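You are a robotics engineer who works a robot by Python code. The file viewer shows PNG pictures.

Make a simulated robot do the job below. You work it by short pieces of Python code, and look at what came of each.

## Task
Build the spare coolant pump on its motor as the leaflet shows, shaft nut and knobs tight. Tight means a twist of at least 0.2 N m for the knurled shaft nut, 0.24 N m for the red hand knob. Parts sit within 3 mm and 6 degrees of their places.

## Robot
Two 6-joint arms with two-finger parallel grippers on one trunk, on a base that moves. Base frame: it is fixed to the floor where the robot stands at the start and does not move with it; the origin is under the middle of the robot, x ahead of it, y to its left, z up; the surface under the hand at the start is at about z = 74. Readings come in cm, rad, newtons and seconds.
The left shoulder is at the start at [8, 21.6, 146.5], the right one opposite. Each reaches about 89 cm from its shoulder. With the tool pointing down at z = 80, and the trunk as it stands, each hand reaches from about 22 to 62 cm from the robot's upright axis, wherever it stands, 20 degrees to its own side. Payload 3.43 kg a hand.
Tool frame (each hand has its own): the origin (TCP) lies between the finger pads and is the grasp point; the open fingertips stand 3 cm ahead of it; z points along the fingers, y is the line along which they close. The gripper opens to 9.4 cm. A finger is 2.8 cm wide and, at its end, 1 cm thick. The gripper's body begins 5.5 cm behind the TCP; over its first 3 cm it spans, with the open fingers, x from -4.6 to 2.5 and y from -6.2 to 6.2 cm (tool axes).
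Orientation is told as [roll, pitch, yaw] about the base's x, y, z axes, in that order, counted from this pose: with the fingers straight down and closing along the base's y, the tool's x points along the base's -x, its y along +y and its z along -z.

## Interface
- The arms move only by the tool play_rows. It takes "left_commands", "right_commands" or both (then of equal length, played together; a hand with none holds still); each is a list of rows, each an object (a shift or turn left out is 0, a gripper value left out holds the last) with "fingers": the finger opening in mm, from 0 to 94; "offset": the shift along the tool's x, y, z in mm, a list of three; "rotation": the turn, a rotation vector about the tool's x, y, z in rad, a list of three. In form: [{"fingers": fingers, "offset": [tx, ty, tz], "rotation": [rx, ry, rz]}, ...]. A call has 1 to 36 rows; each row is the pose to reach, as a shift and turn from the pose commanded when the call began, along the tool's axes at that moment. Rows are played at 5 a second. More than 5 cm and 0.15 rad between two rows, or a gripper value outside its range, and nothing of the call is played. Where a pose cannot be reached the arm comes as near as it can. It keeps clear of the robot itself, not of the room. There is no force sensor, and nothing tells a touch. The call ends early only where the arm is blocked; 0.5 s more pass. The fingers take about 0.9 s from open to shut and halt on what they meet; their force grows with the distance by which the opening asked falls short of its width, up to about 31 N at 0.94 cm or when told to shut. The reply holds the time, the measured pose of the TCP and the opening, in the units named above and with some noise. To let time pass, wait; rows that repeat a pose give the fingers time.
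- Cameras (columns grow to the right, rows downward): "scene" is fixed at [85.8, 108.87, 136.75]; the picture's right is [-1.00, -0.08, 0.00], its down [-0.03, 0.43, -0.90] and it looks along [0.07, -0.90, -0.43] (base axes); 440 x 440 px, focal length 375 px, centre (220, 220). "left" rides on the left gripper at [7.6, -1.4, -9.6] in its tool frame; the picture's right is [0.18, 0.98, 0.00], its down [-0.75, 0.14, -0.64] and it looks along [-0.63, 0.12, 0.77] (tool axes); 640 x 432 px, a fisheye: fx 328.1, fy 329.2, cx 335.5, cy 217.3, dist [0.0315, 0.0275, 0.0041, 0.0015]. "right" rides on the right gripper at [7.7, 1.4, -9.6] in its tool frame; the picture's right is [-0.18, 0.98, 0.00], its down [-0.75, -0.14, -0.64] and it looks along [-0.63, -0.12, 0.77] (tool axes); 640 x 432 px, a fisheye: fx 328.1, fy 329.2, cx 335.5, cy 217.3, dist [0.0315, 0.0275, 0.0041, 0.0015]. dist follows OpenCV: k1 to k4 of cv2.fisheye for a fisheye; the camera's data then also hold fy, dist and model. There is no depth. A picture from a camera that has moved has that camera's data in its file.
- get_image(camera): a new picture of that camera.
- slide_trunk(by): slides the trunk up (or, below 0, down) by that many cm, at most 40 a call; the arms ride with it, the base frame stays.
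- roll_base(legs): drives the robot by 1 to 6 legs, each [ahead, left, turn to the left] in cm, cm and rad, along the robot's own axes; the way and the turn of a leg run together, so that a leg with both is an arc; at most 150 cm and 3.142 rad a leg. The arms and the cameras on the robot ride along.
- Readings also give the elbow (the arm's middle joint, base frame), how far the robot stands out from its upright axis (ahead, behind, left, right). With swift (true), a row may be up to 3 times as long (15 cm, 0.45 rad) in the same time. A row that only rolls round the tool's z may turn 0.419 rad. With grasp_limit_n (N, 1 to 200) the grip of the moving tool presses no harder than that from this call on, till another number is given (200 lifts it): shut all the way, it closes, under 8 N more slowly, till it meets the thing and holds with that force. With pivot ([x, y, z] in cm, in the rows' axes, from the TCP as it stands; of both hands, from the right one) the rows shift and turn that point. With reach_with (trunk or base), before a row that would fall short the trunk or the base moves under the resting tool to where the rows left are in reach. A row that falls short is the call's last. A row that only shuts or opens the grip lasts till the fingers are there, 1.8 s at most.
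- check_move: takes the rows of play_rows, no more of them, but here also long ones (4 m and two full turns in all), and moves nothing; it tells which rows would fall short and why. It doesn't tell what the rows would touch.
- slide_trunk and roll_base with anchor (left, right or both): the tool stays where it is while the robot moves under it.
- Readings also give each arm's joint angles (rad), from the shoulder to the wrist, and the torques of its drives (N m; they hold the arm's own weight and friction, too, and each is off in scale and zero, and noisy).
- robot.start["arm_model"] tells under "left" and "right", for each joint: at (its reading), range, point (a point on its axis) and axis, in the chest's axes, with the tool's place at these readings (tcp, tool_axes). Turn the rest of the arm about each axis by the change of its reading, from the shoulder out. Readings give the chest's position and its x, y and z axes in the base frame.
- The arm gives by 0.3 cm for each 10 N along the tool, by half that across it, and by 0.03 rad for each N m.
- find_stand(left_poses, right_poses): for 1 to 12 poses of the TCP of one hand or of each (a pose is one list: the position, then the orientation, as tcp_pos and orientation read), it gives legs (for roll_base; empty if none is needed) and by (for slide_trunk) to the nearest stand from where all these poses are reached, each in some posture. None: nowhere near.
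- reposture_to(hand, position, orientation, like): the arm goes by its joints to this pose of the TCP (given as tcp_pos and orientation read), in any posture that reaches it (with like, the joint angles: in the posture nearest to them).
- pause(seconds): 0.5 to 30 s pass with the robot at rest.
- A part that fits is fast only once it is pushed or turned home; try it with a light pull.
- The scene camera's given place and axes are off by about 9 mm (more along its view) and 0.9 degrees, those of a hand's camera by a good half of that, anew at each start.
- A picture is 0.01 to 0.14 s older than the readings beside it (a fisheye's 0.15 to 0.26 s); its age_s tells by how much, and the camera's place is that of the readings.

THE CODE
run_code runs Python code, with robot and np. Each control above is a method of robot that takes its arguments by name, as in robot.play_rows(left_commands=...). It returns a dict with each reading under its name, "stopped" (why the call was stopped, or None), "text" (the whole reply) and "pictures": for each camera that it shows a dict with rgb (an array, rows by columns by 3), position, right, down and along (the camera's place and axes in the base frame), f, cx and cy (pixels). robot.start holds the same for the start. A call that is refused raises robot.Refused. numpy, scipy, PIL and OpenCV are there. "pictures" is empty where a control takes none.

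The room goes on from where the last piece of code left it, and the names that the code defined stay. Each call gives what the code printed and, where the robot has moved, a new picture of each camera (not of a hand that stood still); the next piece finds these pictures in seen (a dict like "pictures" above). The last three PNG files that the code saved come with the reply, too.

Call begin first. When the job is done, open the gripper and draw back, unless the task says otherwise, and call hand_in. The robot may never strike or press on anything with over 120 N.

Request:
begin()

```text
The code runs in /workdir/runs/start0.
time: 0.0
left_tcp_pos: [44.94, 10.55, 99.92]
left_orientation: [0.0, 0.0, 0.0]
left_gripper_width: 9.38
left_joint angles: [-0.291, 0.119, 0.0, 1.873, 0.0, -1.991, 0.291]
left_joint torques: [-0.3, 11.69, -0.68, 7.47, -0.08, 0.03, -0.02]
left_elbow: [15.61, 19.3, 110.62]
right_tcp_pos: [49.53, -27.02, 100.03]
right_orientation: [0.0, 0.0, 0.0]
right_gripper_width: 9.38
right_joint angles: [0.129, 0.208, 0.0, 1.756, 0.0, -1.963, -0.129]
right_joint torques: [0.68, 13.53, 0.19, 8.1, -0.02, -0.03, -0.04]
right_elbow: [18.93, -22.8, 111.73]
trunk travel left (down, up): [-79.6, 4.4]
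robot x, y, heading: [0.29, 0.13, 0.004]
stands out: [54.1, 33.2, 30.4, 33.2]
chest position: [-0.03, -0.01, 146.41]
chest axes: [[1.0, 0.0, -0.0002], [0.0, 1.0, 0.0], [0.0002, 0.0, 1.0]]
at 0 s; pictures: scene, right, left
```

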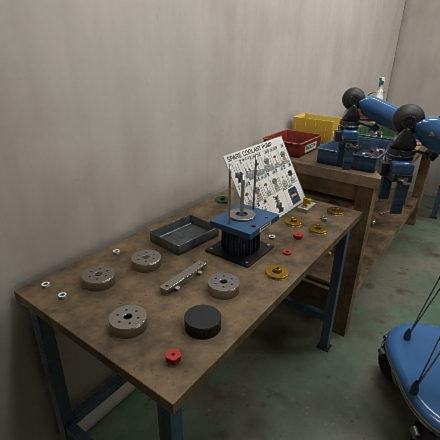

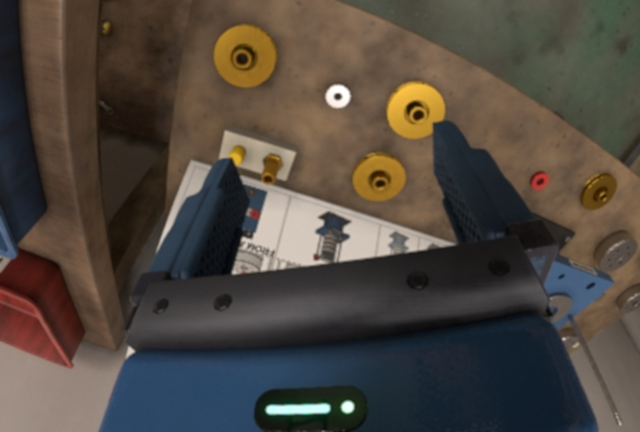

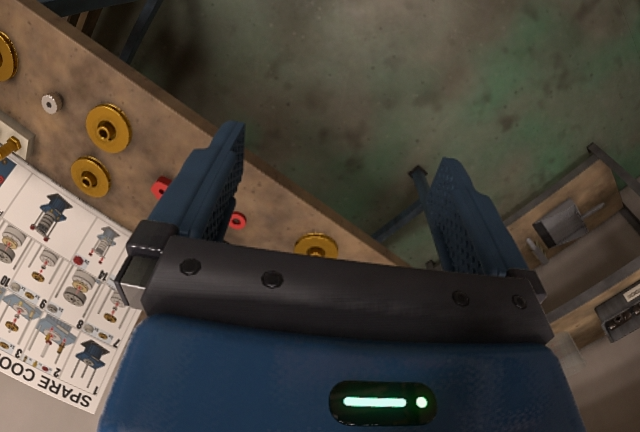

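```python
import cv2, json
from PIL import Image
s=robot.start
print(s.keys())
for k,v in s.items():
    if k not in('pictures','text'): print(k,v)
for c,p in s['pictures'].items():
    print(c,{k:(v if k!='rgb' else v.shape) for k,v in p.items()})
im=s['pictures']['scene']['rgb']
Image.fromarray(cv2.resize(im[120:400,0:380],None,fx=3.5,fy=3.5,interpolation=cv2.INTER_CUBIC)).save('a.png')
import time
```

```text
dict_keys(['stopped', 'text', 'time', 'left_tcp_pos', 'left_orientation', 'left_gripper_width', 'left_joint angles', 'left_joint torques', 'left_elbow', 'right_tcp_pos', 'right_orientation', 'right_gripper_width', 'right_joint angles', 'right_joint torques', 'right_elbow', 'trunk travel left (down, up)', 'robot x, y, heading', 'stands out', 'chest position', 'chest axes', 'pictures', 'arm_model'])
stopped None
time 0.0
left_tcp_pos [44.94, 10.55, 99.92]
left_orientation [0.0, 0.0, 0.0]
left_gripper_width 9.38
left_joint angles [-0.291, 0.119, 0.0, 1.873, 0.0, -1.991, 0.291]
left_joint torques [-0.3, 11.69, -0.68, 7.47, -0.08, 0.03, -0.02]
left_elbow [15.61, 19.3, 110.62]
right_tcp_pos [49.53, -27.02, 100.03]
right_orientation [0.0, 0.0, 0.0]
right_gripper_width 9.38
right_joint angles [0.129, 0.208, 0.0, 1.756, 0.0, -1.963, -0.129]
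right_joint torques [0.68, 13.53, 0.19, 8.1, -0.02, -0.03, -0.04]
right_elbow [18.93, -22.8, 111.73]
trunk travel left (down, up) [-79.6, 4.4]
robot x, y, heading [0.29, 0.13, 0.004]
stands out [54.1, 33.2, 30.4, 33.2]
chest position [-0.03, -0.01, 146.41]
chest axes [[1.0, 0.0, -0.0002], [0.0, 1.0, 0.0], [0.0002, 0.0, 1.0]]
arm_model {'left': {'at': [-0.29147, 0.11886, 0.0, 1.87187, 0.0, -1.99072, 0.29147], 'range': [[-1.8675, 1.8675], [-1.15192, 2.16421], [0.0, 0.0], [0.03491, 2.56563], [-2.86234, 2.86234], [-2.00713, 2.00713], [-3.00197, 3.00197]], 'point': [[7.97, 21.57, 10.21], [7.97, 21.57, 0.02], [9.21, 21.2, -10.77], [15.62, 19.28, -35.53], [25.95, 16.18, -34.76], [44.83, 10.51, -25.95], [44.83, 10.51, -32.95]], 'axis': [[-0.0002, 0.0, 1.0], [-0.2873, -0.9578, 0.0], [0.0, 0.0, 0.0], [-0.2873, -0.9578, 0.0], [-0.8745, 0.2623, -0.4079], [-0.2873, -0.9578, -0.0001], [-0.0002, 0.0, 1.0]], 'slides': [False, False, False, False, False, False, False], 'tcp': [44.84, 10.51, -46.45], 'tool_axes': [[-1.0, 0.0, -0.0002], [0.0, 1.0, 0.0], [0.0002, 0.0, -1.0]]}, 'right': {'at': [0.12915, 0.20752, 0.0, 1.7558, -0.00017, -1.96315, -0.12915], 'range': [[-1.8675, 1.8675], [-1.15192, 2.16421], [0.0, 0.0], [0.03491, 2.56563], [-2.86234, 2.86234], [-2.00713, 2.00713], [-3.00197, 3.00197]], 'point': [[7.97, -21.56, 10.21], [7.97, -21.56, 0.02], [10.19, -21.85, -10.62], [18.97, -22.99, -34.68], [29.69, -24.38, -34.21], [49.47, -26.95, -25.95], [49.47, -26.95, -32.95]], 'axis': [[0.0002, 0.0, -1.0], [-0.1288, -0.9917, 0.0], [0.0, 0.0, 0.0], [-0.1288, -0.9917, 0.0], [0.9162, -0.119, 0.3826], [-0.1289, -0.9917, 0.0001], [0.0002, -0.0001, -1.0]], 'slides': [False, False, False, False, False, False, False], 'tcp': [49.48, -26.95, -46.45], 'tool_axes': [[-1.0, 0.0, -0.0002], [0.0, 1.0, -0.0001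], [0.0002, -0.0001, -1.0]]}}
scene {'position': array([ 85.8 , 108.87, 136.75]), 'right': array([-0.9971, -0.0757,  0.    ]), 'down': array([-0.0323,  0.4259, -0.9042]), 'along': array([ 0.0685, -0.9016, -0.4272]), 'f': 375.3, 'cx': 220.0, 'cy': 220.0, 'age_s': 0.042, 'rgb': (440, 440, 3)}
right {'position': array([ 41.91, -25.55, 109.63]), 'right': array([0.1835, 0.983 , 0.    ]), 'down': array([ 0.7534, -0.1407,  0.6424]), 'along': array([ 0.6315, -0.1179, -0.7664]), 'f': 328.1, 'cx': 335.5, 'cy': 217.3, 'fy': 329.2, 'dist': array([0.0315, 0.0275, 0.0041, 0.0015]), 'model': 'fisheye', 'age_s': 0.211, 'rgb': (432, 640, 3)}
left {'position': array([ 37.32,   9.22, 109.44]), 'right': array([-1.834e-01,  9.830e-01, -1.000e-04]), 'down': array([0.7531, 0.1406, 0.6427]), 'along': array([ 0.6318,  0.1179, -0.7661]), 'f': 328.1, 'cx': 335.5, 'cy': 217.3, 'fy': 329.2, 'dist': array([0.0315, 0.0275, 0.0041, 0.0015]), 'model': 'fisheye', 'age_s': 0.186, 'rgb': (432, 640, 3)}
at 0 s; pictures: a.png
```

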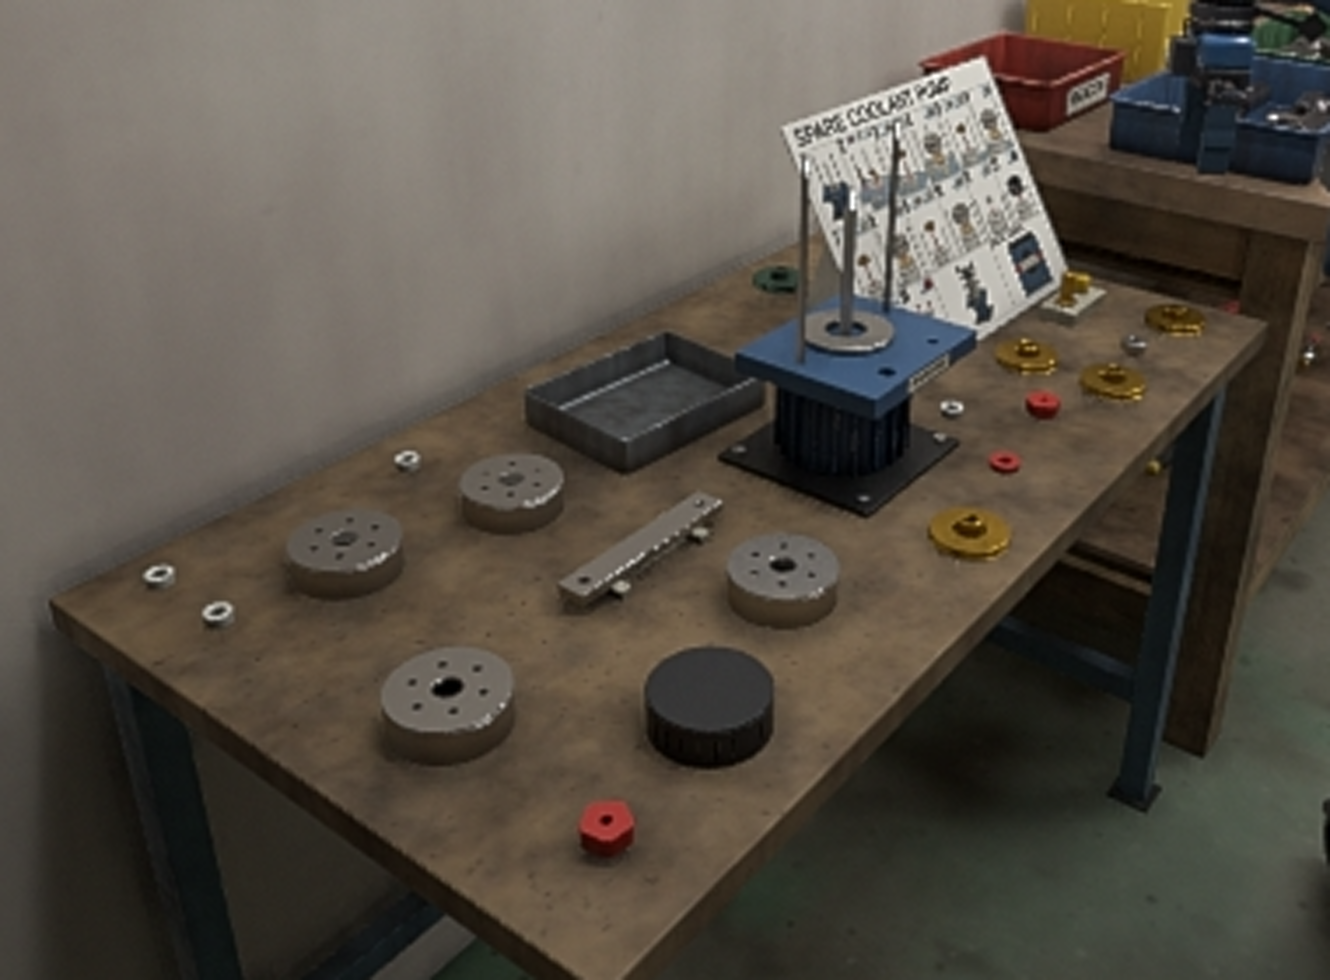

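```python
lib = r'''
import numpy as np, cv2, time
from PIL import Image
from scipy.spatial.transform import Rotation as Rot
np.set_printoptions(precision=3,suppress=True,linewidth=160)
R0=np.diag([-1.,1,-1])
def rpy2R(o): return Rot.from_euler('xyz',o).as_matrix()@R0
def R2rpy(R): return Rot.from_matrix(R@R0.T).as_euler('xyz')
def camR(p): return np.array([p['right'],p['down'],p['along']]).T
def ray(p,uv):
    uv=np.atleast_2d(np.array(uv,float))
    x=(uv[:,0]-p['cx'])/p['f']; y=(uv[:,1]-p['cy'])/p.get('fy',p['f'])
    if p.get('model')=='fisheye':
        td=np.hypot(x,y); k=p['dist']; t=td.copy()
        for i in range(12):
            t2=t*t
            f=t*(1+k[0]*t2+k[1]*t2**2+k[2]*t2**3+k[3]*t2**4)-td
            df=1+3*k[0]*t2+5*k[1]*t2**2+7*k[2]*t2**3+9*k[3]*t2**4
            t=t-f/df
        s=np.sin(t)/np.maximum(td,1e-12)
        d=np.stack([x*s,y*s,np.cos(t)],1)
    else:
        d=np.stack([x,y,np.ones_like(x)],1); d/=np.linalg.norm(d,axis=1)[:,None]
    return d@camR(p).T
def proj(p,X):
    X=np.atleast_2d(np.array(X,float))
    d=(X-p['position'])@camR(p)
    if p.get('model')=='fisheye':
        r=np.hypot(d[:,0],d[:,1]); t=np.arctan2(r,d[:,2]); k=p['dist']; t2=t*t
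        td=t*(1+k[0]*t2+k[1]*t2**2+k[2]*t2**3+k[3]*t2**4)
        s=td/np.maximum(r,1e-12)
        return np.stack([p['cx']+p['f']*d[:,0]*s,p['cy']+p['fy']*d[:,1]*s],1)
    return np.stack([p['cx']+p['f']*d[:,0]/d[:,2],p['cy']+p['f']*d[:,1]/d[:,2]],1)
def onz(p,uv,z):
    d=ray(p,uv); t=(z-p['position'][2])/d[:,2]
    return p['position']+d*t[:,None]
def tri(obs):
    A=np.zeros((3,3));b=np.zeros(3)
    for p,uv in obs:
        d=ray(p,uv)[0]; M=np.eye(3)-np.outer(d,d); A+=M; b+=M@p['position']
    X=np.linalg.solve(A,b)
    return X,[np.round(proj(p,X)[0]-np.array(uv),1) for p,uv in obs]
def samp(p,X,interp=cv2.INTER_CUBIC):
    sh=X.shape[:2]
    uv=proj(p,X.reshape(-1,3)).reshape(sh+(2,)).astype(np.float32)
    return cv2.remap(p['rgb'],uv[...,0],uv[...,1],interp)
def save(im,n='a.png'): Image.fromarray(np.ascontiguousarray(im)).save(n)
def crop(p,x0,y0,x1,y1,k=4,n='a.png',grid=20,gain=1.0):
    im=p['rgb'] if isinstance(p,dict) else p
    x0=max(int(x0),0);y0=max(int(y0),0);x1=int(x1);y1=int(y1)
    c=cv2.resize(im[y0:y1,x0:x1],None,fx=k,fy=k,interpolation=cv2.INTER_CUBIC)
    if gain!=1: c=(255*(c/255.)**(1/gain)).astype(np.uint8)
    c=np.ascontiguousarray(c)
    if grid:
        for x in range((x0//grid+1)*grid,x1,grid):
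            u=int((x-x0+.5)*k); cv2.line(c,(u,0),(u,8),(0,255,0),1); cv2.putText(c,str(x),(u-12,20),0,.4,(0,255,0),1)
        for y in range((y0//grid+1)*grid,y1,grid):
            v=int((y-y0+.5)*k); cv2.line(c,(0,v),(8,v),(0,255,0),1); cv2.putText(c,str(y),(10,v+4),0,.4,(0,255,0),1)
    if n: save(c,n)
    return c
'''
open('lib.py','w').write(lib); exec(lib)
S0=robot.start['pictures']
sc=S0['scene']
def sp(u,v): return (u/3.5-.36,v/3.5+120-.36)
for n,uv,z in [('c1',(50,600),74),('c2',(1268,318),74),('c3',(610,1010),74),('motorbase',(720,457),74.5),('mb',(865,512),74.5),('mb',(960,442),74.5),('knob',(607,820),76),('cap',(710,688),77),('ch',(447,687),77),('ch',(345,538),77),('ch',(513,478),77),('ch',(783,563),77),('imp',(970,530),75),('imp',(1025,355),75),('imp',(1112,380),75),('imp',(1175,320),75),('green',(778,278),74.5),('leaf',(1070,280),74),('bar',(575,585),76),('bar',(710,500),76)]:
    print(n,onz(sc,sp(*uv),z))
for n,uv in [('imp',(245,56)),('imp',(416,110)),('imp',(379,178)),('nut',(338,96)),('red',(540,181)),('imp',(598,191))]:
    print(n,onz(S0['right'],uv,75))
print(tri([(S0['right'],(416,113)),(S0['left'],(104,132))]))
print(tri([(S0['right'],(338,96)),(S0['left'],(49,103))]))
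```

```text
c1 [[149.752  27.145  74.   ]]
c2 [[ 38.036 -37.179  74.   ]]
c3 [[98.249 60.509 74.   ]]
motorbase [[98.849  1.254 74.5  ]]
mb [[85.035  9.926 74.5  ]]
mb [[76.011 -3.392 74.5  ]]
knob [[100.517  48.907  76.   ]]
cap [[95.476 37.343 77.   ]]
ch [[113.608  38.615  77.   ]]
ch [[127.459  21.087  77.   ]]
ch [[116.163  10.655  77.   ]]
ch [[91.471 21.936 77.   ]]
imp [[76.064 12.907 75.   ]]
imp [[ 67.955 -22.599  75.   ]]
imp [[ 59.433 -17.11   75.   ]]
imp [[ 49.694 -33.45   75.   ]]
green [[ 96.57  -44.081  74.5  ]]
leaf [[ 59.827 -47.433  74.   ]]
bar [[107.672  24.733  76.   ]]
bar [[98.573 11.383 76.   ]]
imp [[ 47.142 -36.154  75.   ]]
imp [[ 56.665 -19.086  75.   ]]
imp [[ 65.107 -24.292  75.   ]]
nut [[ 53.653 -27.466  75.   ]]
red [[69.189 -1.233 75.   ]]
imp [[72.723 10.519 75.   ]]
(array([ 57.735, -18.827,  73.621]), [array([0.3, 0.7]), array([-0. , -0.7])])
(array([ 54.036, -27.533,  73.718]), [array([-0. , -0.4]), array([0. , 0.3])])
at 0 s; pictures: none, as the robot has not moved
```

```python
print('TL',tri([(sc,sp(782,122)),(S0['left'],(95,413))]))
print('BR',tri([(sc,sp(1072,278)),(S0['right'],(192,161))]))
print('imp',tri([(sc,sp(1112,372)),(S0['right'],(417,113)),(S0['left'],(104,132))]))
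print('imp',tri([(sc,sp(1175,314)),(S0['right'],(243,58))]))
print('imp',tri([(sc,sp(968,522)),(S0['right'],(603,192)),(S0['left'],(317,256))]))
print('rod',tri([(sc,sp(806,160)),(S0['right'],(620,422))]))
print('rod',tri([(sc,sp(897,125)),(S0['right'],(620,422))]))
print('rod',tri([(sc,sp(852,192)),(S0['right'],(620,422))]))
crop(S0['left'],0,140,200,432,4,'a.png')
crop(S0['right'],440,140,640,432,4,'b.png')
```

```text
TL (array([ 94.541, -20.82 , 100.028]), [array([0. , 2.6]), array([-3. ,  4.6])])
BR (array([ 59.047, -48.465,  73.518]), [array([0.8, 0.8]), array([-0.8,  3.5])])
imp (array([ 58.104, -19.016,  74.152]), [array([2.5, 2.2]), array([-1.2,  5.6]), array([-2.7,  3.4])])
imp (array([ 48.151, -37.078,  73.91 ]), [array([1.6, 0.7]), array([-0.8,  6.6])])
imp (array([75.019, 12.764, 74.42 ]), [array([3.9, 3.8]), array([-0.5,  6.5]), array([-3.4,  2.2])])
rod (array([ 90.634,   5.67 , 104.54 ]), [array([0.6, 2.2]), array([-0. ,  4.5])])
rod (array([ 83.148,   0.653, 105.81 ]), [array([0.8, 3.5]), array([0.1, 8.9])])
rod (array([ 87.345,   4.382, 103.256]), [array([-1.1, -3.8]), array([ 0.1, -8.7])])
at 0 s; pictures: a.png, b.png
```

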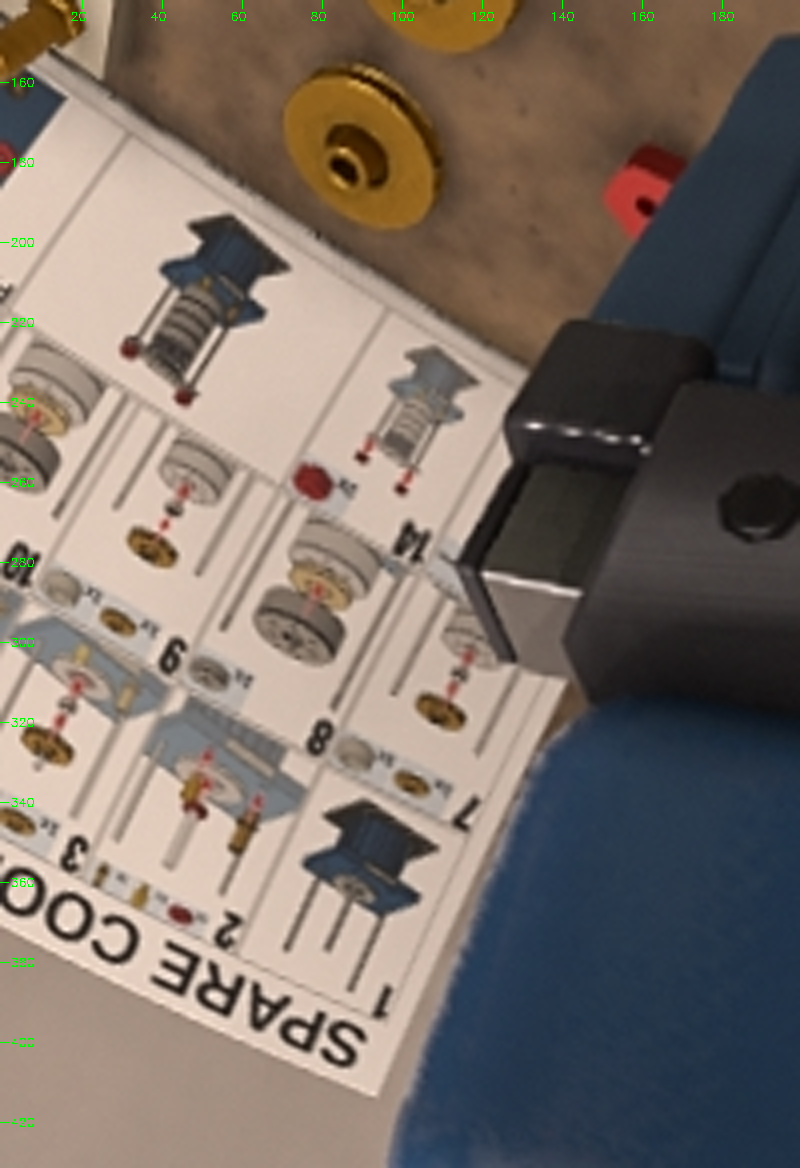

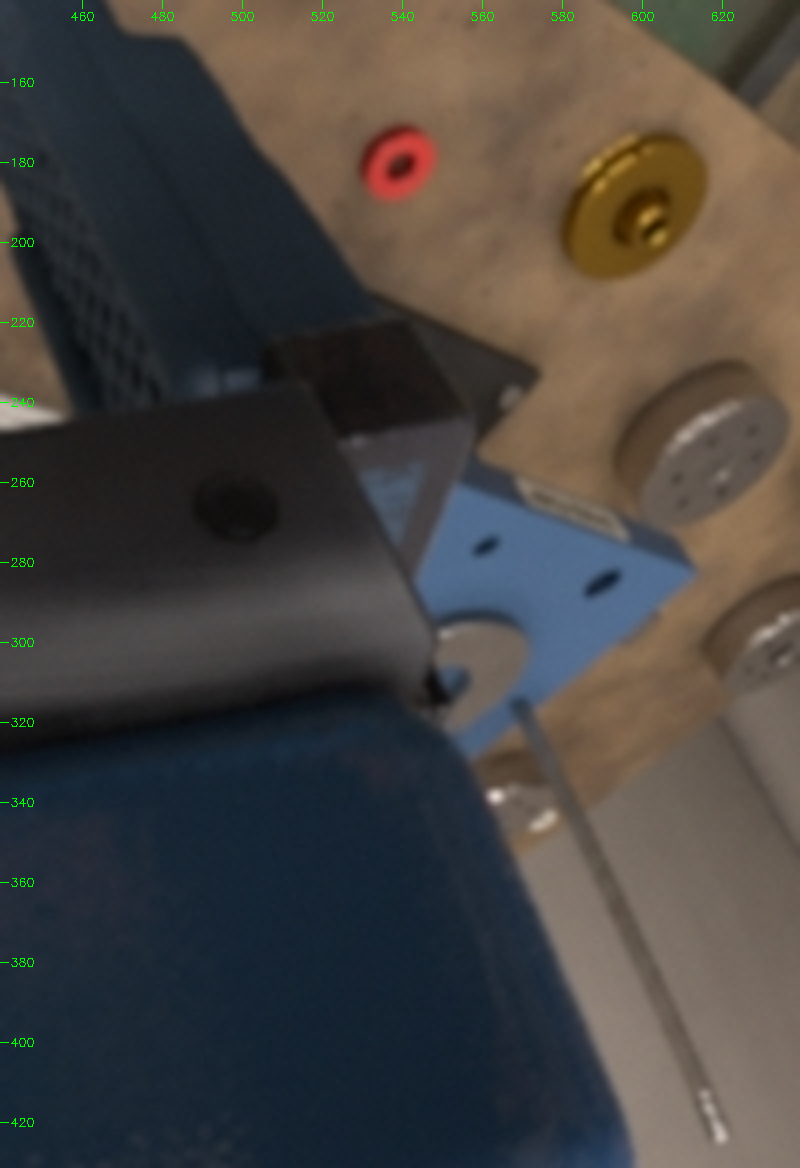

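```python
lib2 = r'''
LAST={}
CMD={}
def upd(r):
    global LAST
    LAST=r
    return r
def meas(h,r=None):
    r=r or LAST
    return np.array(r[h+'_tcp_pos'],float), rpy2R(r[h+'_orientation'])
def sync(r=None):
    for h in ('left','right'): CMD[h]=meas(h,r)
def mkrows(h,way,step=3.0,rstep=0.12,start=None):
    """way: list of (pos,R,fingers or None[,nrows]); returns abs list"""
    p,R=start or CMD[h]; out=[]
    for w in way:
        q=p if w[0] is None else np.array(w[0],float); Q=R if w[1] is None else w[1]; f=w[2] if len(w)>2 else None
        rv=Rot.from_matrix(R.T@Q).as_rotvec()
        n=max(1,int(np.ceil(np.linalg.norm(q-p)/step-1e-6)),int(np.ceil(np.linalg.norm(rv)/rstep-1e-6)))
        if len(w)>3: n=max(n,w[3])
        for i in range(1,n+1):
            out.append((p+(q-p)*i/n,R@Rot.from_rotvec(rv*i/n).as_matrix(),f))
        p,R=q,Q
    return out
def rel(h,ab):
    p,R=CMD[h]; rows=[]
    for q,Q,f in ab:
        d={'offset':[float(x) for x in R.T@(q-p)*10],'rotation':[float(x) for x in Rot.from_matrix(R.T@Q).as_rotvec()]}
        if f is not None: d['fingers']=float(f)
        rows.append(d)
    return rows
def status(h,r=None):
    r=r or LAST
    p,R=meas(h,r); q,Q=CMD[h]
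    print(h,'t=%.1f'%r['time'],'pos',p,'rpy',np.array(r[h+'_orientation']),'w',r[h+'_gripper_width'],'err',p-q,Rot.from_matrix(R@Q.T).as_rotvec(),'j',np.array(r[h+'_joint angles']))
def play(h,ab,quiet=False,**kw):
    i=0
    while i<len(ab):
        ch=[]
        for a in ab[i:i+36]:
            if ch and np.linalg.norm(Rot.from_matrix(CMD[h][1].T@a[1]).as_rotvec())>2.9: break
            ch.append(a)
        i+=len(ch)
        r=upd(robot.play_rows(**{h+'_commands':rel(h,ch)},**kw))
        if r['stopped']:
            print('STOPPED',r['stopped']); print(r['text'][:600]); CMD[h]=meas(h); status(h); raise RuntimeError('stopped')
        CMD[h]=(ch[-1][0].copy(),ch[-1][1].copy())
    if not quiet: status(h)
    return r
def go(h,pos=None,R=None,f=None,step=3.0,rstep=0.12,n=1,quiet=False,**kw):
    return play(h,mkrows(h,[(pos,R,f,n)],step,rstep),quiet,**kw)
def chk(h,way):
    ab=mkrows(h,way,step=12,rstep=.4)
    r=robot.check_move(**{h+'_commands':rel(h,ab[:36])})
    print(r['text'][:700])
    return r
def pic(c):
    r=robot.get_image(camera=c)
    p=r['pictures'][c]
    if c in('left','right') and c+'_tcp_pos' in r:
        p['tcp']=meas(c,r); p['cmd']=(CMD[c][0].copy(),CMD[c][1].copy()); p['w']=r[c+'_gripper_width']; p['q']=np.array(r[c+'_joint angles'])
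    p['cam']=c
    return p
'''
open('lib2.py','w').write(lib2); exec(lib2)
upd(robot.start); sync()
r=robot.get_image(camera='left'); print(r['text']); print(r.keys())
chk('left',[([42,16,115],rpy2R([0,-0.3,0]))])
chk('right',[([42,-24,115],rpy2R([0,-0.3,0]))])
```

```text
taken
dict_keys(['stopped', 'text', 'taken', 'pictures'])
left hand would fall short: row 1, 2 (row 1: joint 5 at its end (1 is at the shoulder); short by 6.3 cm and 0.105 rad; no clear posture reaches the last pose from here; it does with the base -20.0 cm ahead and 0.0 to the left; it does with the tool turned by [0.0, -0.262, 0.0] rad about the base axes; with reach_with the robot looks for a place from which the rows are in reach)
right hand would fall short: row 1, 2 (row 1: joint 5 at its end (1 is at the shoulder); short by 5.2 cm and 0.087 rad; no clear posture reaches the last pose from here; it does with the base -20.0 cm ahead and 0.0 to the left; it does with the tool turned by [0.175, -0.192, 0.052] rad about the base axes; with reach_with the robot looks for a place from which the rows are in reach)
at 0 s; pictures: scene
```

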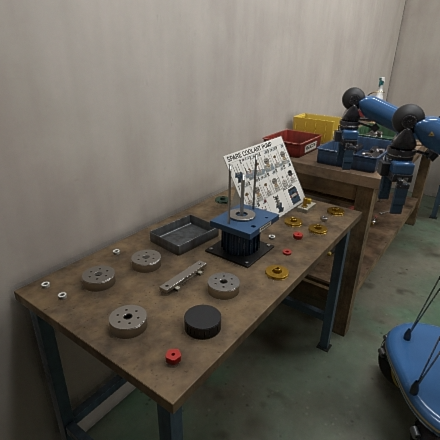

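```python
lib3=r'''
AM=robot.start['arm_model']
from scipy.optimize import least_squares
def fk(h,q):
    m=AM[h]; p=np.array(m['tcp']); R=np.array(m['tool_axes']).T
    for i in range(6,-1,-1):
        a=np.array(m['axis'][i]); n=np.linalg.norm(a)
        if n<.5: continue
        T=Rot.from_rotvec(a/n*(q[i]-m['at'][i])).as_matrix(); c=np.array(m['point'][i])
        p=c+T@(p-c); R=T@R
    return p,R
IDX=[0,1,3,4,5,6]
def ik(h,p,R,q0=None,lim=True):
    m=AM[h]; q0=np.array(m['at'] if q0 is None else q0,float); rg=np.array(m['range'])[IDX]
    def f(x):
        q=np.zeros(7); q[IDX]=x; a,A=fk(h,q)
        return np.r_[a-p,20*Rot.from_matrix(A@R.T).as_rotvec()]
    x0=np.clip(q0[IDX],rg[:,0]+1e-3,rg[:,1]-1e-3)
    s=least_squares(f,x0,bounds=(rg[:,0],rg[:,1])) if lim else least_squares(f,x0)
    q=np.zeros(7); q[IDX]=s.x
    return q,np.linalg.norm(s.fun)
def tochest(p,R,r=None):
    r=r or LAST; C=np.array(r['chest axes']).T
    return C.T@(np.array(p)-np.array(r['chest position'])),C.T@R
'''
open('lib3.py','w').write(lib3); exec(lib3)
print(fk('left',robot.start['left_joint angles']))
for dz in (-75,-70,-65,-60,-55,-50,-46,-42,-40,-38,-35,-30):
    ok=[]
    for x in range(10,80,2):
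        q,e=ik('left',np.array([x+8,21.57,dz]),R0)
        if e<.05: ok.append(x)
    print(dz,(min(ok),max(ok)) if ok else None)
r=robot.get_image(camera='left'); p=r['pictures']['left']; print({k:v for k,v in p.items() if k!='rgb'})
```

```text
(array([ 44.858,  10.524, -46.41 ]), array([[-1.   ,  0.   ,  0.001],
       [-0.   ,  1.   , -0.   ],
       [-0.001, -0.   , -1.   ]]))
-75 (10, 40)
-70 (10, 46)
-65 (10, 50)
-60 (10, 54)
-55 (10, 58)
-50 (10, 60)
-46 (10, 62)
-42 (50, 64)
-40 (52, 64)
-38 (56, 66)
-35 (58, 66)
-30 (62, 66)
{'position': array([ 37.32,   9.22, 109.44]), 'right': array([-0.183,  0.983, -0.   ]), 'down': array([0.753, 0.141, 0.643]), 'along': array([ 0.632,  0.118, -0.766]), 'f': 328.1, 'cx': 335.5, 'cy': 217.3, 'fy': 329.2, 'dist': array([0.032, 0.028, 0.004, 0.002]), 'model': 'fisheye', 'age_s': 0.186}
at 0 s; pictures: none, as the robot has not moved
```

```python
TH=-0.553
U=np.array([np.cos(TH),np.sin(TH),0]); V=np.array([-np.sin(TH),np.cos(TH),0]); Z=np.array([0,0,1.])
def T(u,v,z): return U*u+V*v+Z*z
def uvz(p): p=np.array(p); return np.stack([p@U,p@V,p[...,2]],-1)
for n,uv,z in [('leg',(345,335),0),('tableleg',(324,348),0),('top',(378,180),88),('top',(291,158),88),('far',(410,240),0)]:
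    print(n,onz(sc,uv,z),uvz(onz(sc,uv,z)))
print(tri([(sc,(378,180)),(S0['right'],(85,0))]))
crop(sc,280,60,440,440,3,'a.png',gain=1.4)
```

```text
leg [[ 32.694 -45.752   0.   ]] [[ 51.852 -21.761   0.   ]]
tableleg [[ 45.119 -35.638   0.   ]] [[57.113 -6.628  0.   ]]
top [[ 34.544 -35.372  88.   ]] [[ 47.975 -11.956  88.   ]]
top [[ 65.656 -64.193  88.   ]] [[ 89.587 -20.139  88.   ]]
far [[ -40.2   -154.981    0.   ]] [[  47.194 -152.996    0.   ]]
(array([ 34.957, -42.219,  86.28 ]), [array([-6.9, -1.5]), array([ -0.6, -37.9])])
at 0 s; pictures: a.png
```

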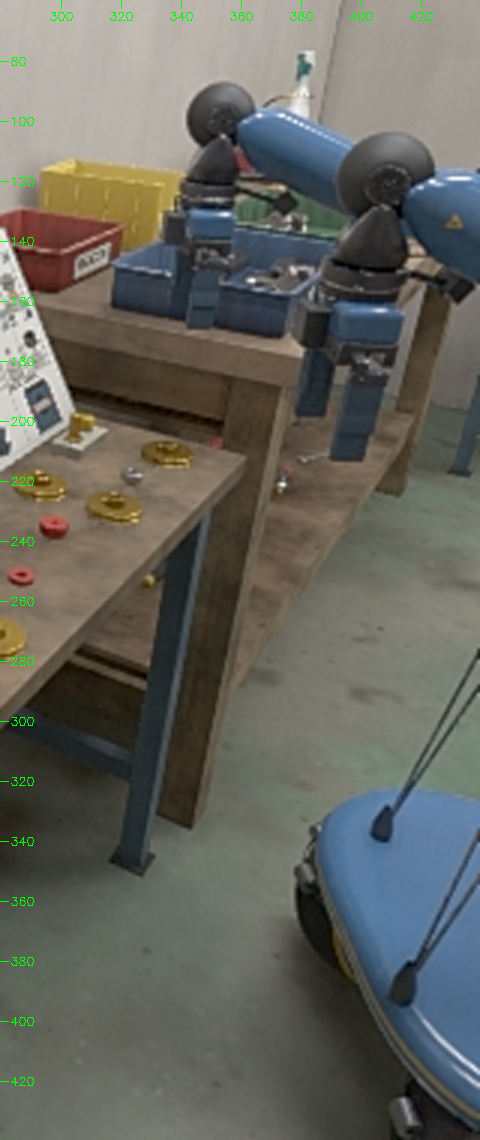

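```python
go('right',[32,-27,100])
r=upd(robot.slide_trunk(by=4)); sync()
r=upd(robot.roll_base(legs=[[0,0,TH]])); sync()
r=upd(robot.roll_base(legs=[[10,0,0]])); sync()
print(r['text'])
```

```text
right t=1.9 pos [ 32.14 -26.73 100.12] rpy [ 0.    -0.005  0.   ] w 9.38 err [0.14 0.27 0.12] [ 0.    -0.005  0.   ] j [ 0.216 -0.262  0.     2.271  0.    -2.004 -0.216]
time: 6.8
left_tcp_pos: [52.09, -19.74, 104.05]
left_orientation: [0.0, -0.001, -0.553]
left_gripper_width: 9.38
left_joint angles: [-0.291, 0.12, 0.0, 1.874, 0.0, -1.997, 0.291]
left_joint torques: [-0.53, 11.78, -0.41, 7.77, -0.11, 0.19, -0.04]
left_elbow: [32.13, 2.92, 114.75]
right_tcp_pos: [21.55, -44.69, 104.1]
right_orientation: [0.001, -0.003, -0.551]
right_gripper_width: 9.38
right_joint angles: [0.218, -0.258, 0.0, 2.271, 0.0, -2.009, -0.216]
right_joint torques: [0.3, 4.05, -0.28, 8.18, -0.04, 0.02, 0.06]
right_elbow: [-0.11, -23.63, 114.56]
trunk travel left (down, up): [-83.5, 0.5]
robot x, y, heading: [8.38, -5.22, -0.551]
stands out: [49.5, 38.2, 36.6, 36.5]
chest position: [8.22, -5.05, 150.31]
chest axes: [[0.8521, -0.5234, 0.002], [0.5234, 0.8521, 0.0], [-0.0017, 0.001, 1.0]]
at 7 s; pictures: scene, right, left
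```

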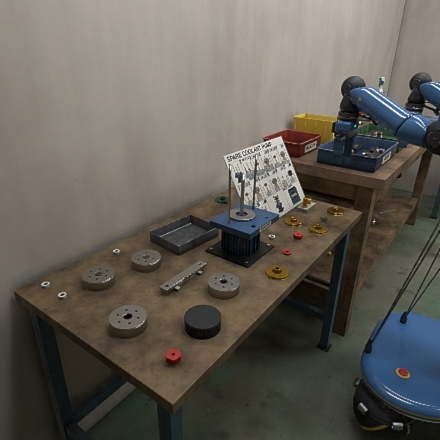

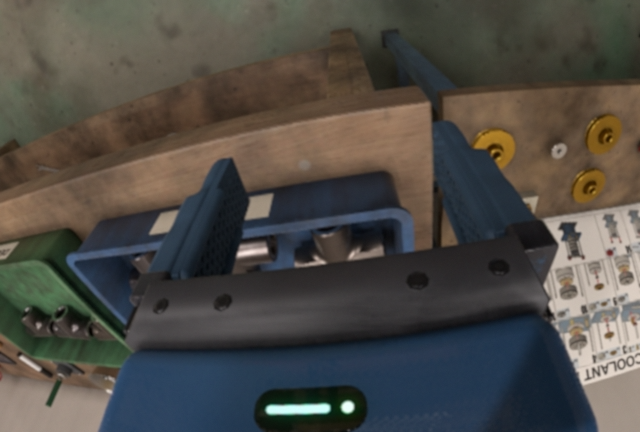

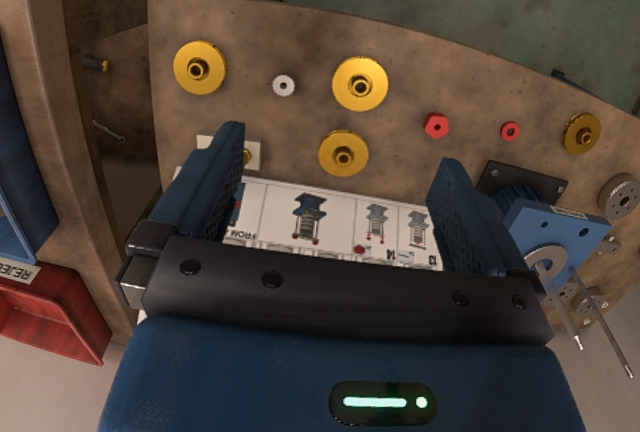

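```python
CAMOFF={'left':np.array([7.6,-1.4,-9.6]),'right':np.array([7.7,1.4,-9.6])}
def RT(pitch=0,yaw=0,roll=0): return rpy2R([roll,-np.radians(pitch),TH+np.radians(yaw)])
R=RT(48)
p=T(58,11,103)-R@CAMOFF['left']
print(uvz(p))
chk('left',[(p,R)])
go('left',p,R)
P1=pic('left')
save(cv2.resize(P1['rgb'][::-1,::-1],None,fx=2,fy=2,interpolation=cv2.INTER_CUBIC))
```

```text
[ 70.22   12.4   102.224]
every row is in reach
left t=8.7 pos [ 66.48 -26.46 102.14] rpy [ 0.002 -0.832 -0.551] w 9.38 err [ 0.213 -0.13  -0.084] [0.004 0.004 0.003] j [-0.244  0.075  0.     1.658 -0.227 -0.929  0.302]
at 9 s; pictures: scene, left, a.png
```

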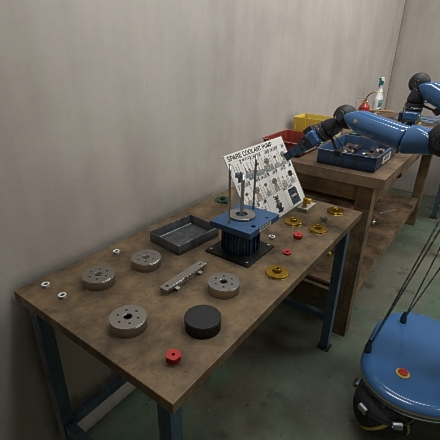

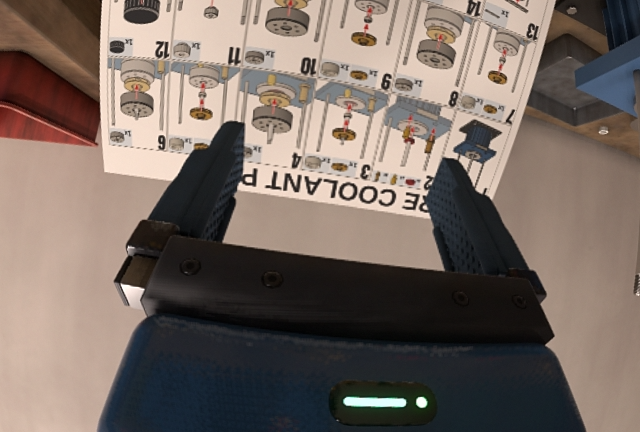

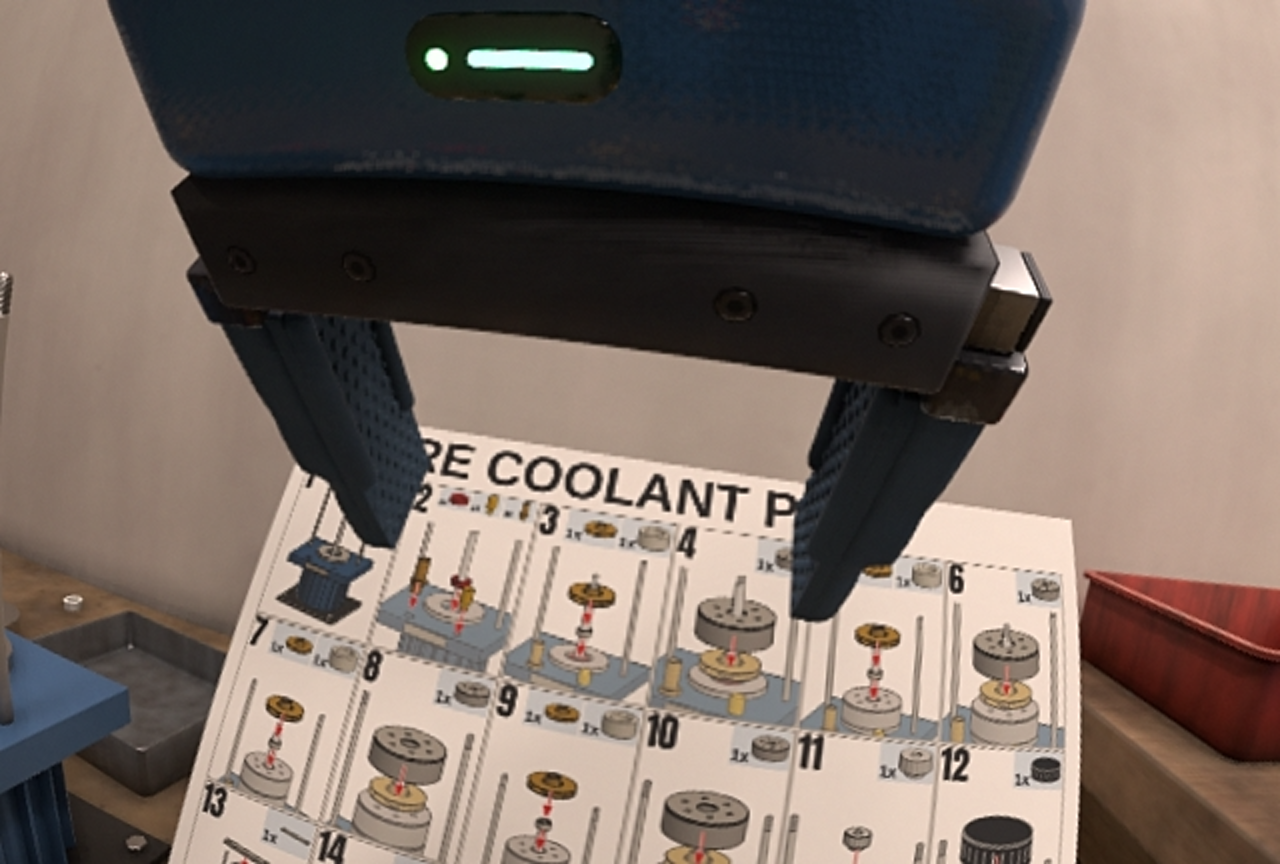

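```python
R=RT(22)
p=T(57,11,104)-R@CAMOFF['left']
print(uvz(p))
go('left',p,R)
P2=pic('left')
crop(P2,60,0,600,260,2.5,'a.png')
crop(P1,60,0,600,260,2.5,'b.png')
```

```text
[67.643 12.4   97.946]
left t=10.0 pos [ 64.33 -24.94  97.72] rpy [-0.003 -0.385 -0.549] w 9.38 err [ 0.256  0.037 -0.226] [-0.003  0.001  0.003] j [-0.215  0.209  0.     1.515 -0.079 -1.349  0.216]
at 10 s; pictures: scene, left, a.png, b.png
```

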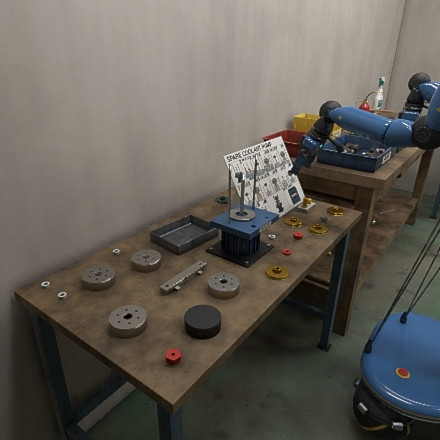

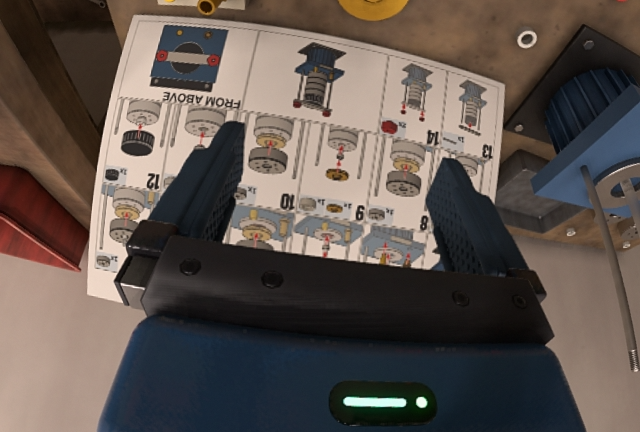

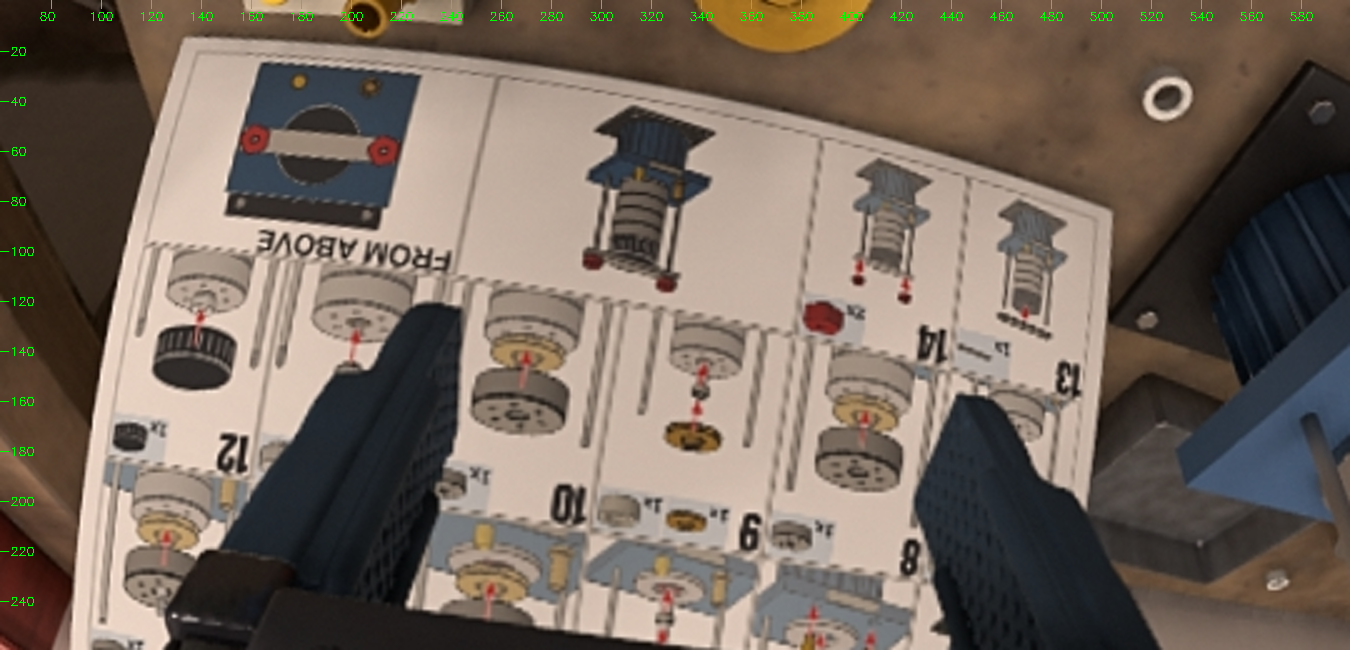

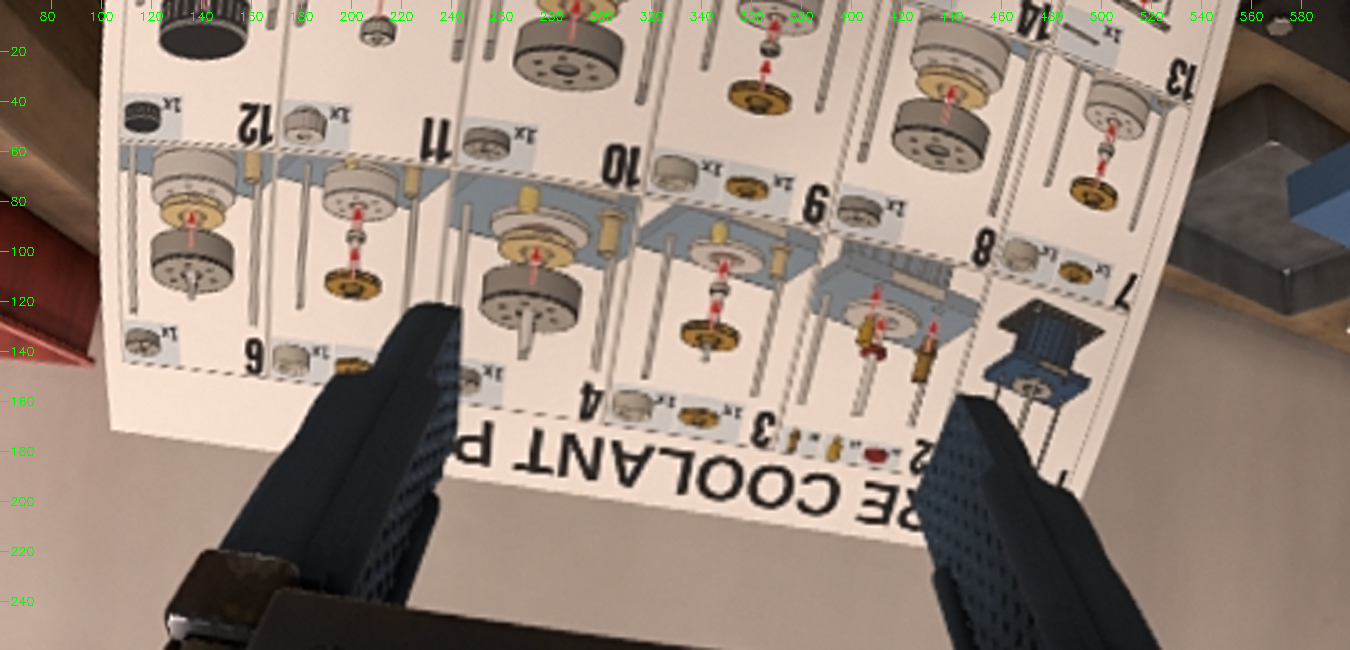

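```python
obs=[(P2,(133,14.5),(1,0)),(S0['right'],(192,161),(1,0)),(P2,(504.5,84),(0,0)),(P1,(103.5,171),(1,1)),(P2,(87,294),(1,1)),(S0['left'],(94,413),(0,1))]
def leaf(x):
    o=x[:3]; yaw,tilt,W,H=x[3:]
    ex=-np.array([-np.sin(yaw),np.cos(yaw),0]); ey=np.array([np.cos(yaw),np.sin(yaw),0])*np.sin(tilt)+Z*np.cos(tilt)
    return o,ex,ey,W,H
def f(x):
    o,ex,ey,W,H=leaf(x)
    return np.concatenate([proj(p,o+ex*W*c[0]+ey*H*c[1])[0]-uv for p,uv,c in obs])
s=least_squares(f,[80,-13,74,TH,.5,42,30]); print(s.x,s.fun)
LO,LX,LY,LW,LH=leaf(s.x); LN=np.cross(LX,LY); print(uvz(LO),uvz(LN),uvz(LO+LX*LW+LY*LH))
def rect(p,x0,x1,y0,y1,k=40):
    xs=np.arange(x0,x1,1/k); ys=np.arange(y1,y0,-1/k)
    X=LO+xs[None,:,None]*LX+ys[:,None,None]*LY
    return samp(p,X)
save(rect(P1,0,LW,LH*.3,LH,36),'a.png'); save(rect(P2,0,LW,0,LH*.7,36),'b.png')
```

```text
[ 80.986 -12.355  73.151  -0.562   0.526  42.185  30.512] [-0.348  1.855  1.152 -1.704  0.275 -0.235  0.314 -4.817 -0.91   3.779 -0.751  1.295]
[75.405 32.023 73.151] [-0.865  0.007  0.502] [ 90.371 -10.29   99.536]
at 10 s; pictures: a.png, b.png
```

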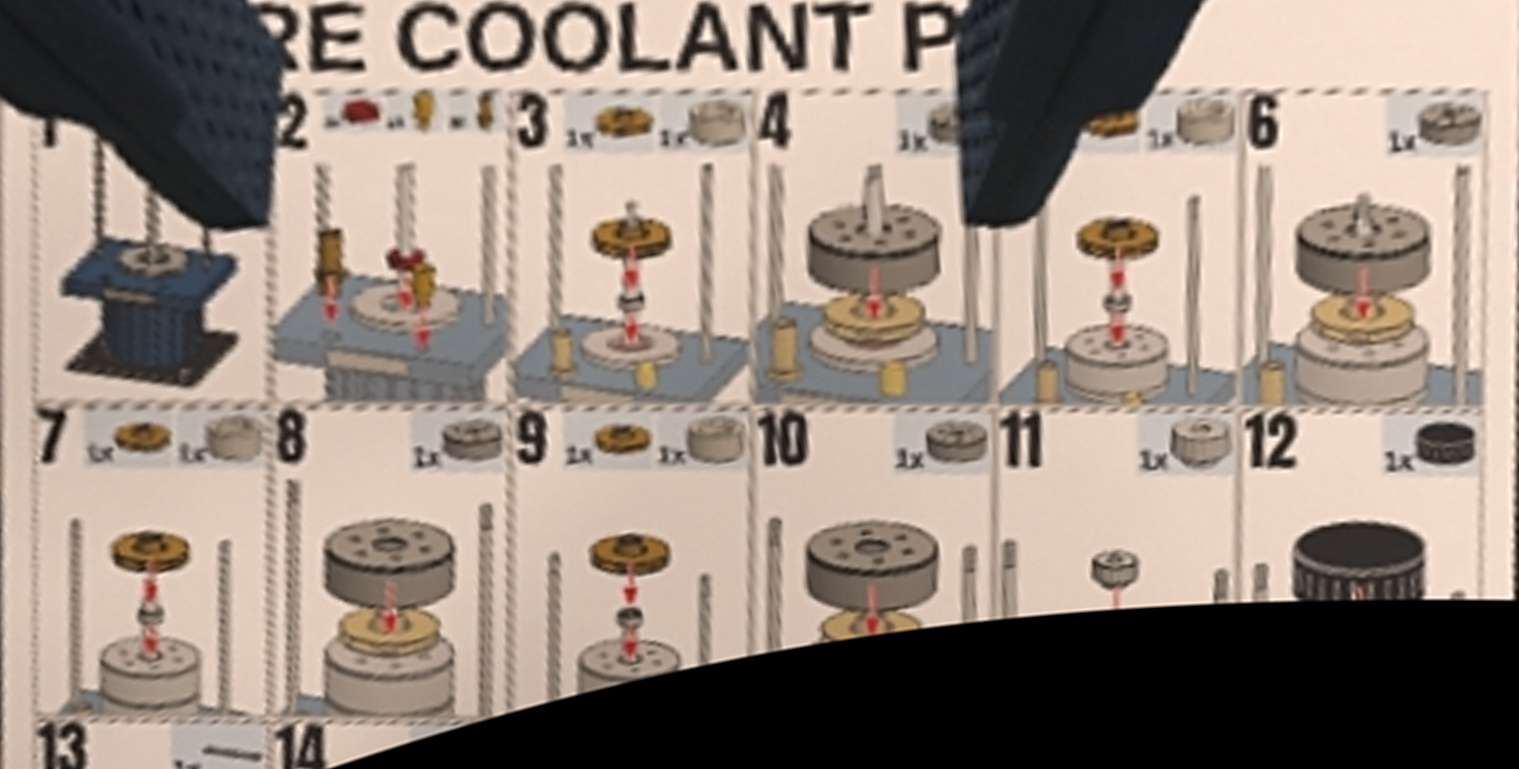

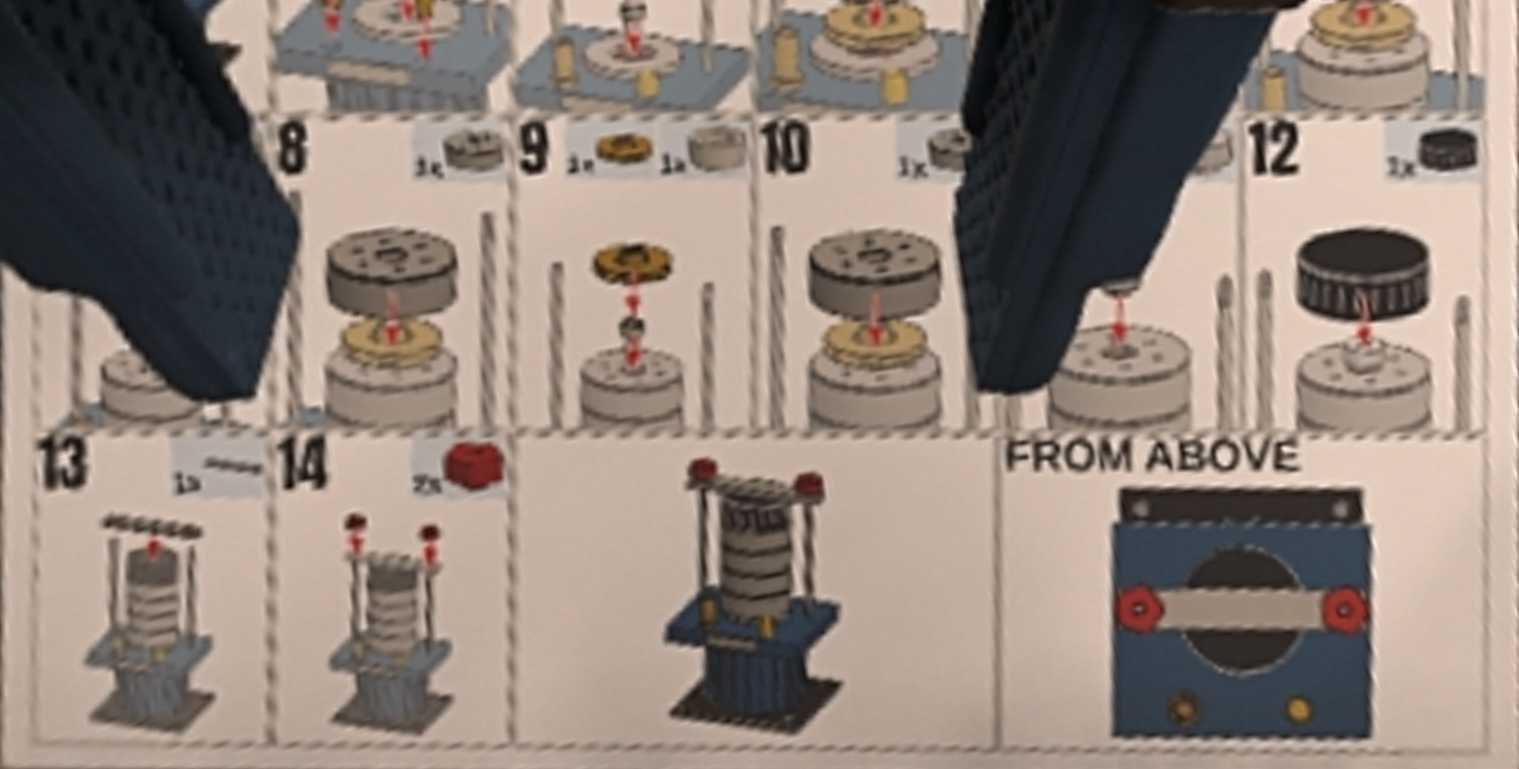

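```python
def leafview(x,y,d,pitch):
    R=RT(pitch)
    tgt=LO+LX*x+LY*y
    # view ray through px (335,110)
    dirt=np.array([-0.63,0.12,0.77])*np.cos(.33)-np.array([-0.75,0.14,-0.64])*np.sin(.33)
    c=tgt-R@dirt*d
    p=c-R@CAMOFF['left']
    tips=[p+R@np.array([a,b,3]) for a in(-1.4,1.4) for b in(-5.7,5.7)]
    print(uvz(p),'tip clearance',min((t-LO)@LN for t in tips),'z',min(t[2] for t in tips))
    return p,R
p,R=leafview(13,23.5,17.5,42)
go('left',p,R)
P3=pic('left')
save(rect(P3,6,22,17,29,90),'a.png')
p,R=leafview(31,15,17.5,40)
go('left',p,R)
P4=pic('left')
save(rect(P4,22,42,9,22,75),'b.png')
```

```text
[83.619 19.131 99.46 ] tip clearance 2.6896548474560062 z 96.29424908374145
left t=11.8 pos [ 81.48 -27.43  99.34] rpy [-0.003 -0.728 -0.551] w 9.38 err [ 0.276  0.211 -0.12 ] [ 0.001  0.005 -0.   ] j [-0.045  0.504  0.     1.004 -0.037 -0.78   0.059]
[79.408  1.168 92.228] tip clearance 2.553812396317876 z 89.03005313338039
left t=13.7 pos [ 68.43 -40.77  92.19] rpy [-0.001 -0.7   -0.549] w 9.38 err [ 0.244 -0.055 -0.038] [-0.002 -0.001  0.003] j [-0.4    0.634  0.     0.553 -0.478 -0.581  0.723]
at 14 s; pictures: scene, left, a.png, b.png
```

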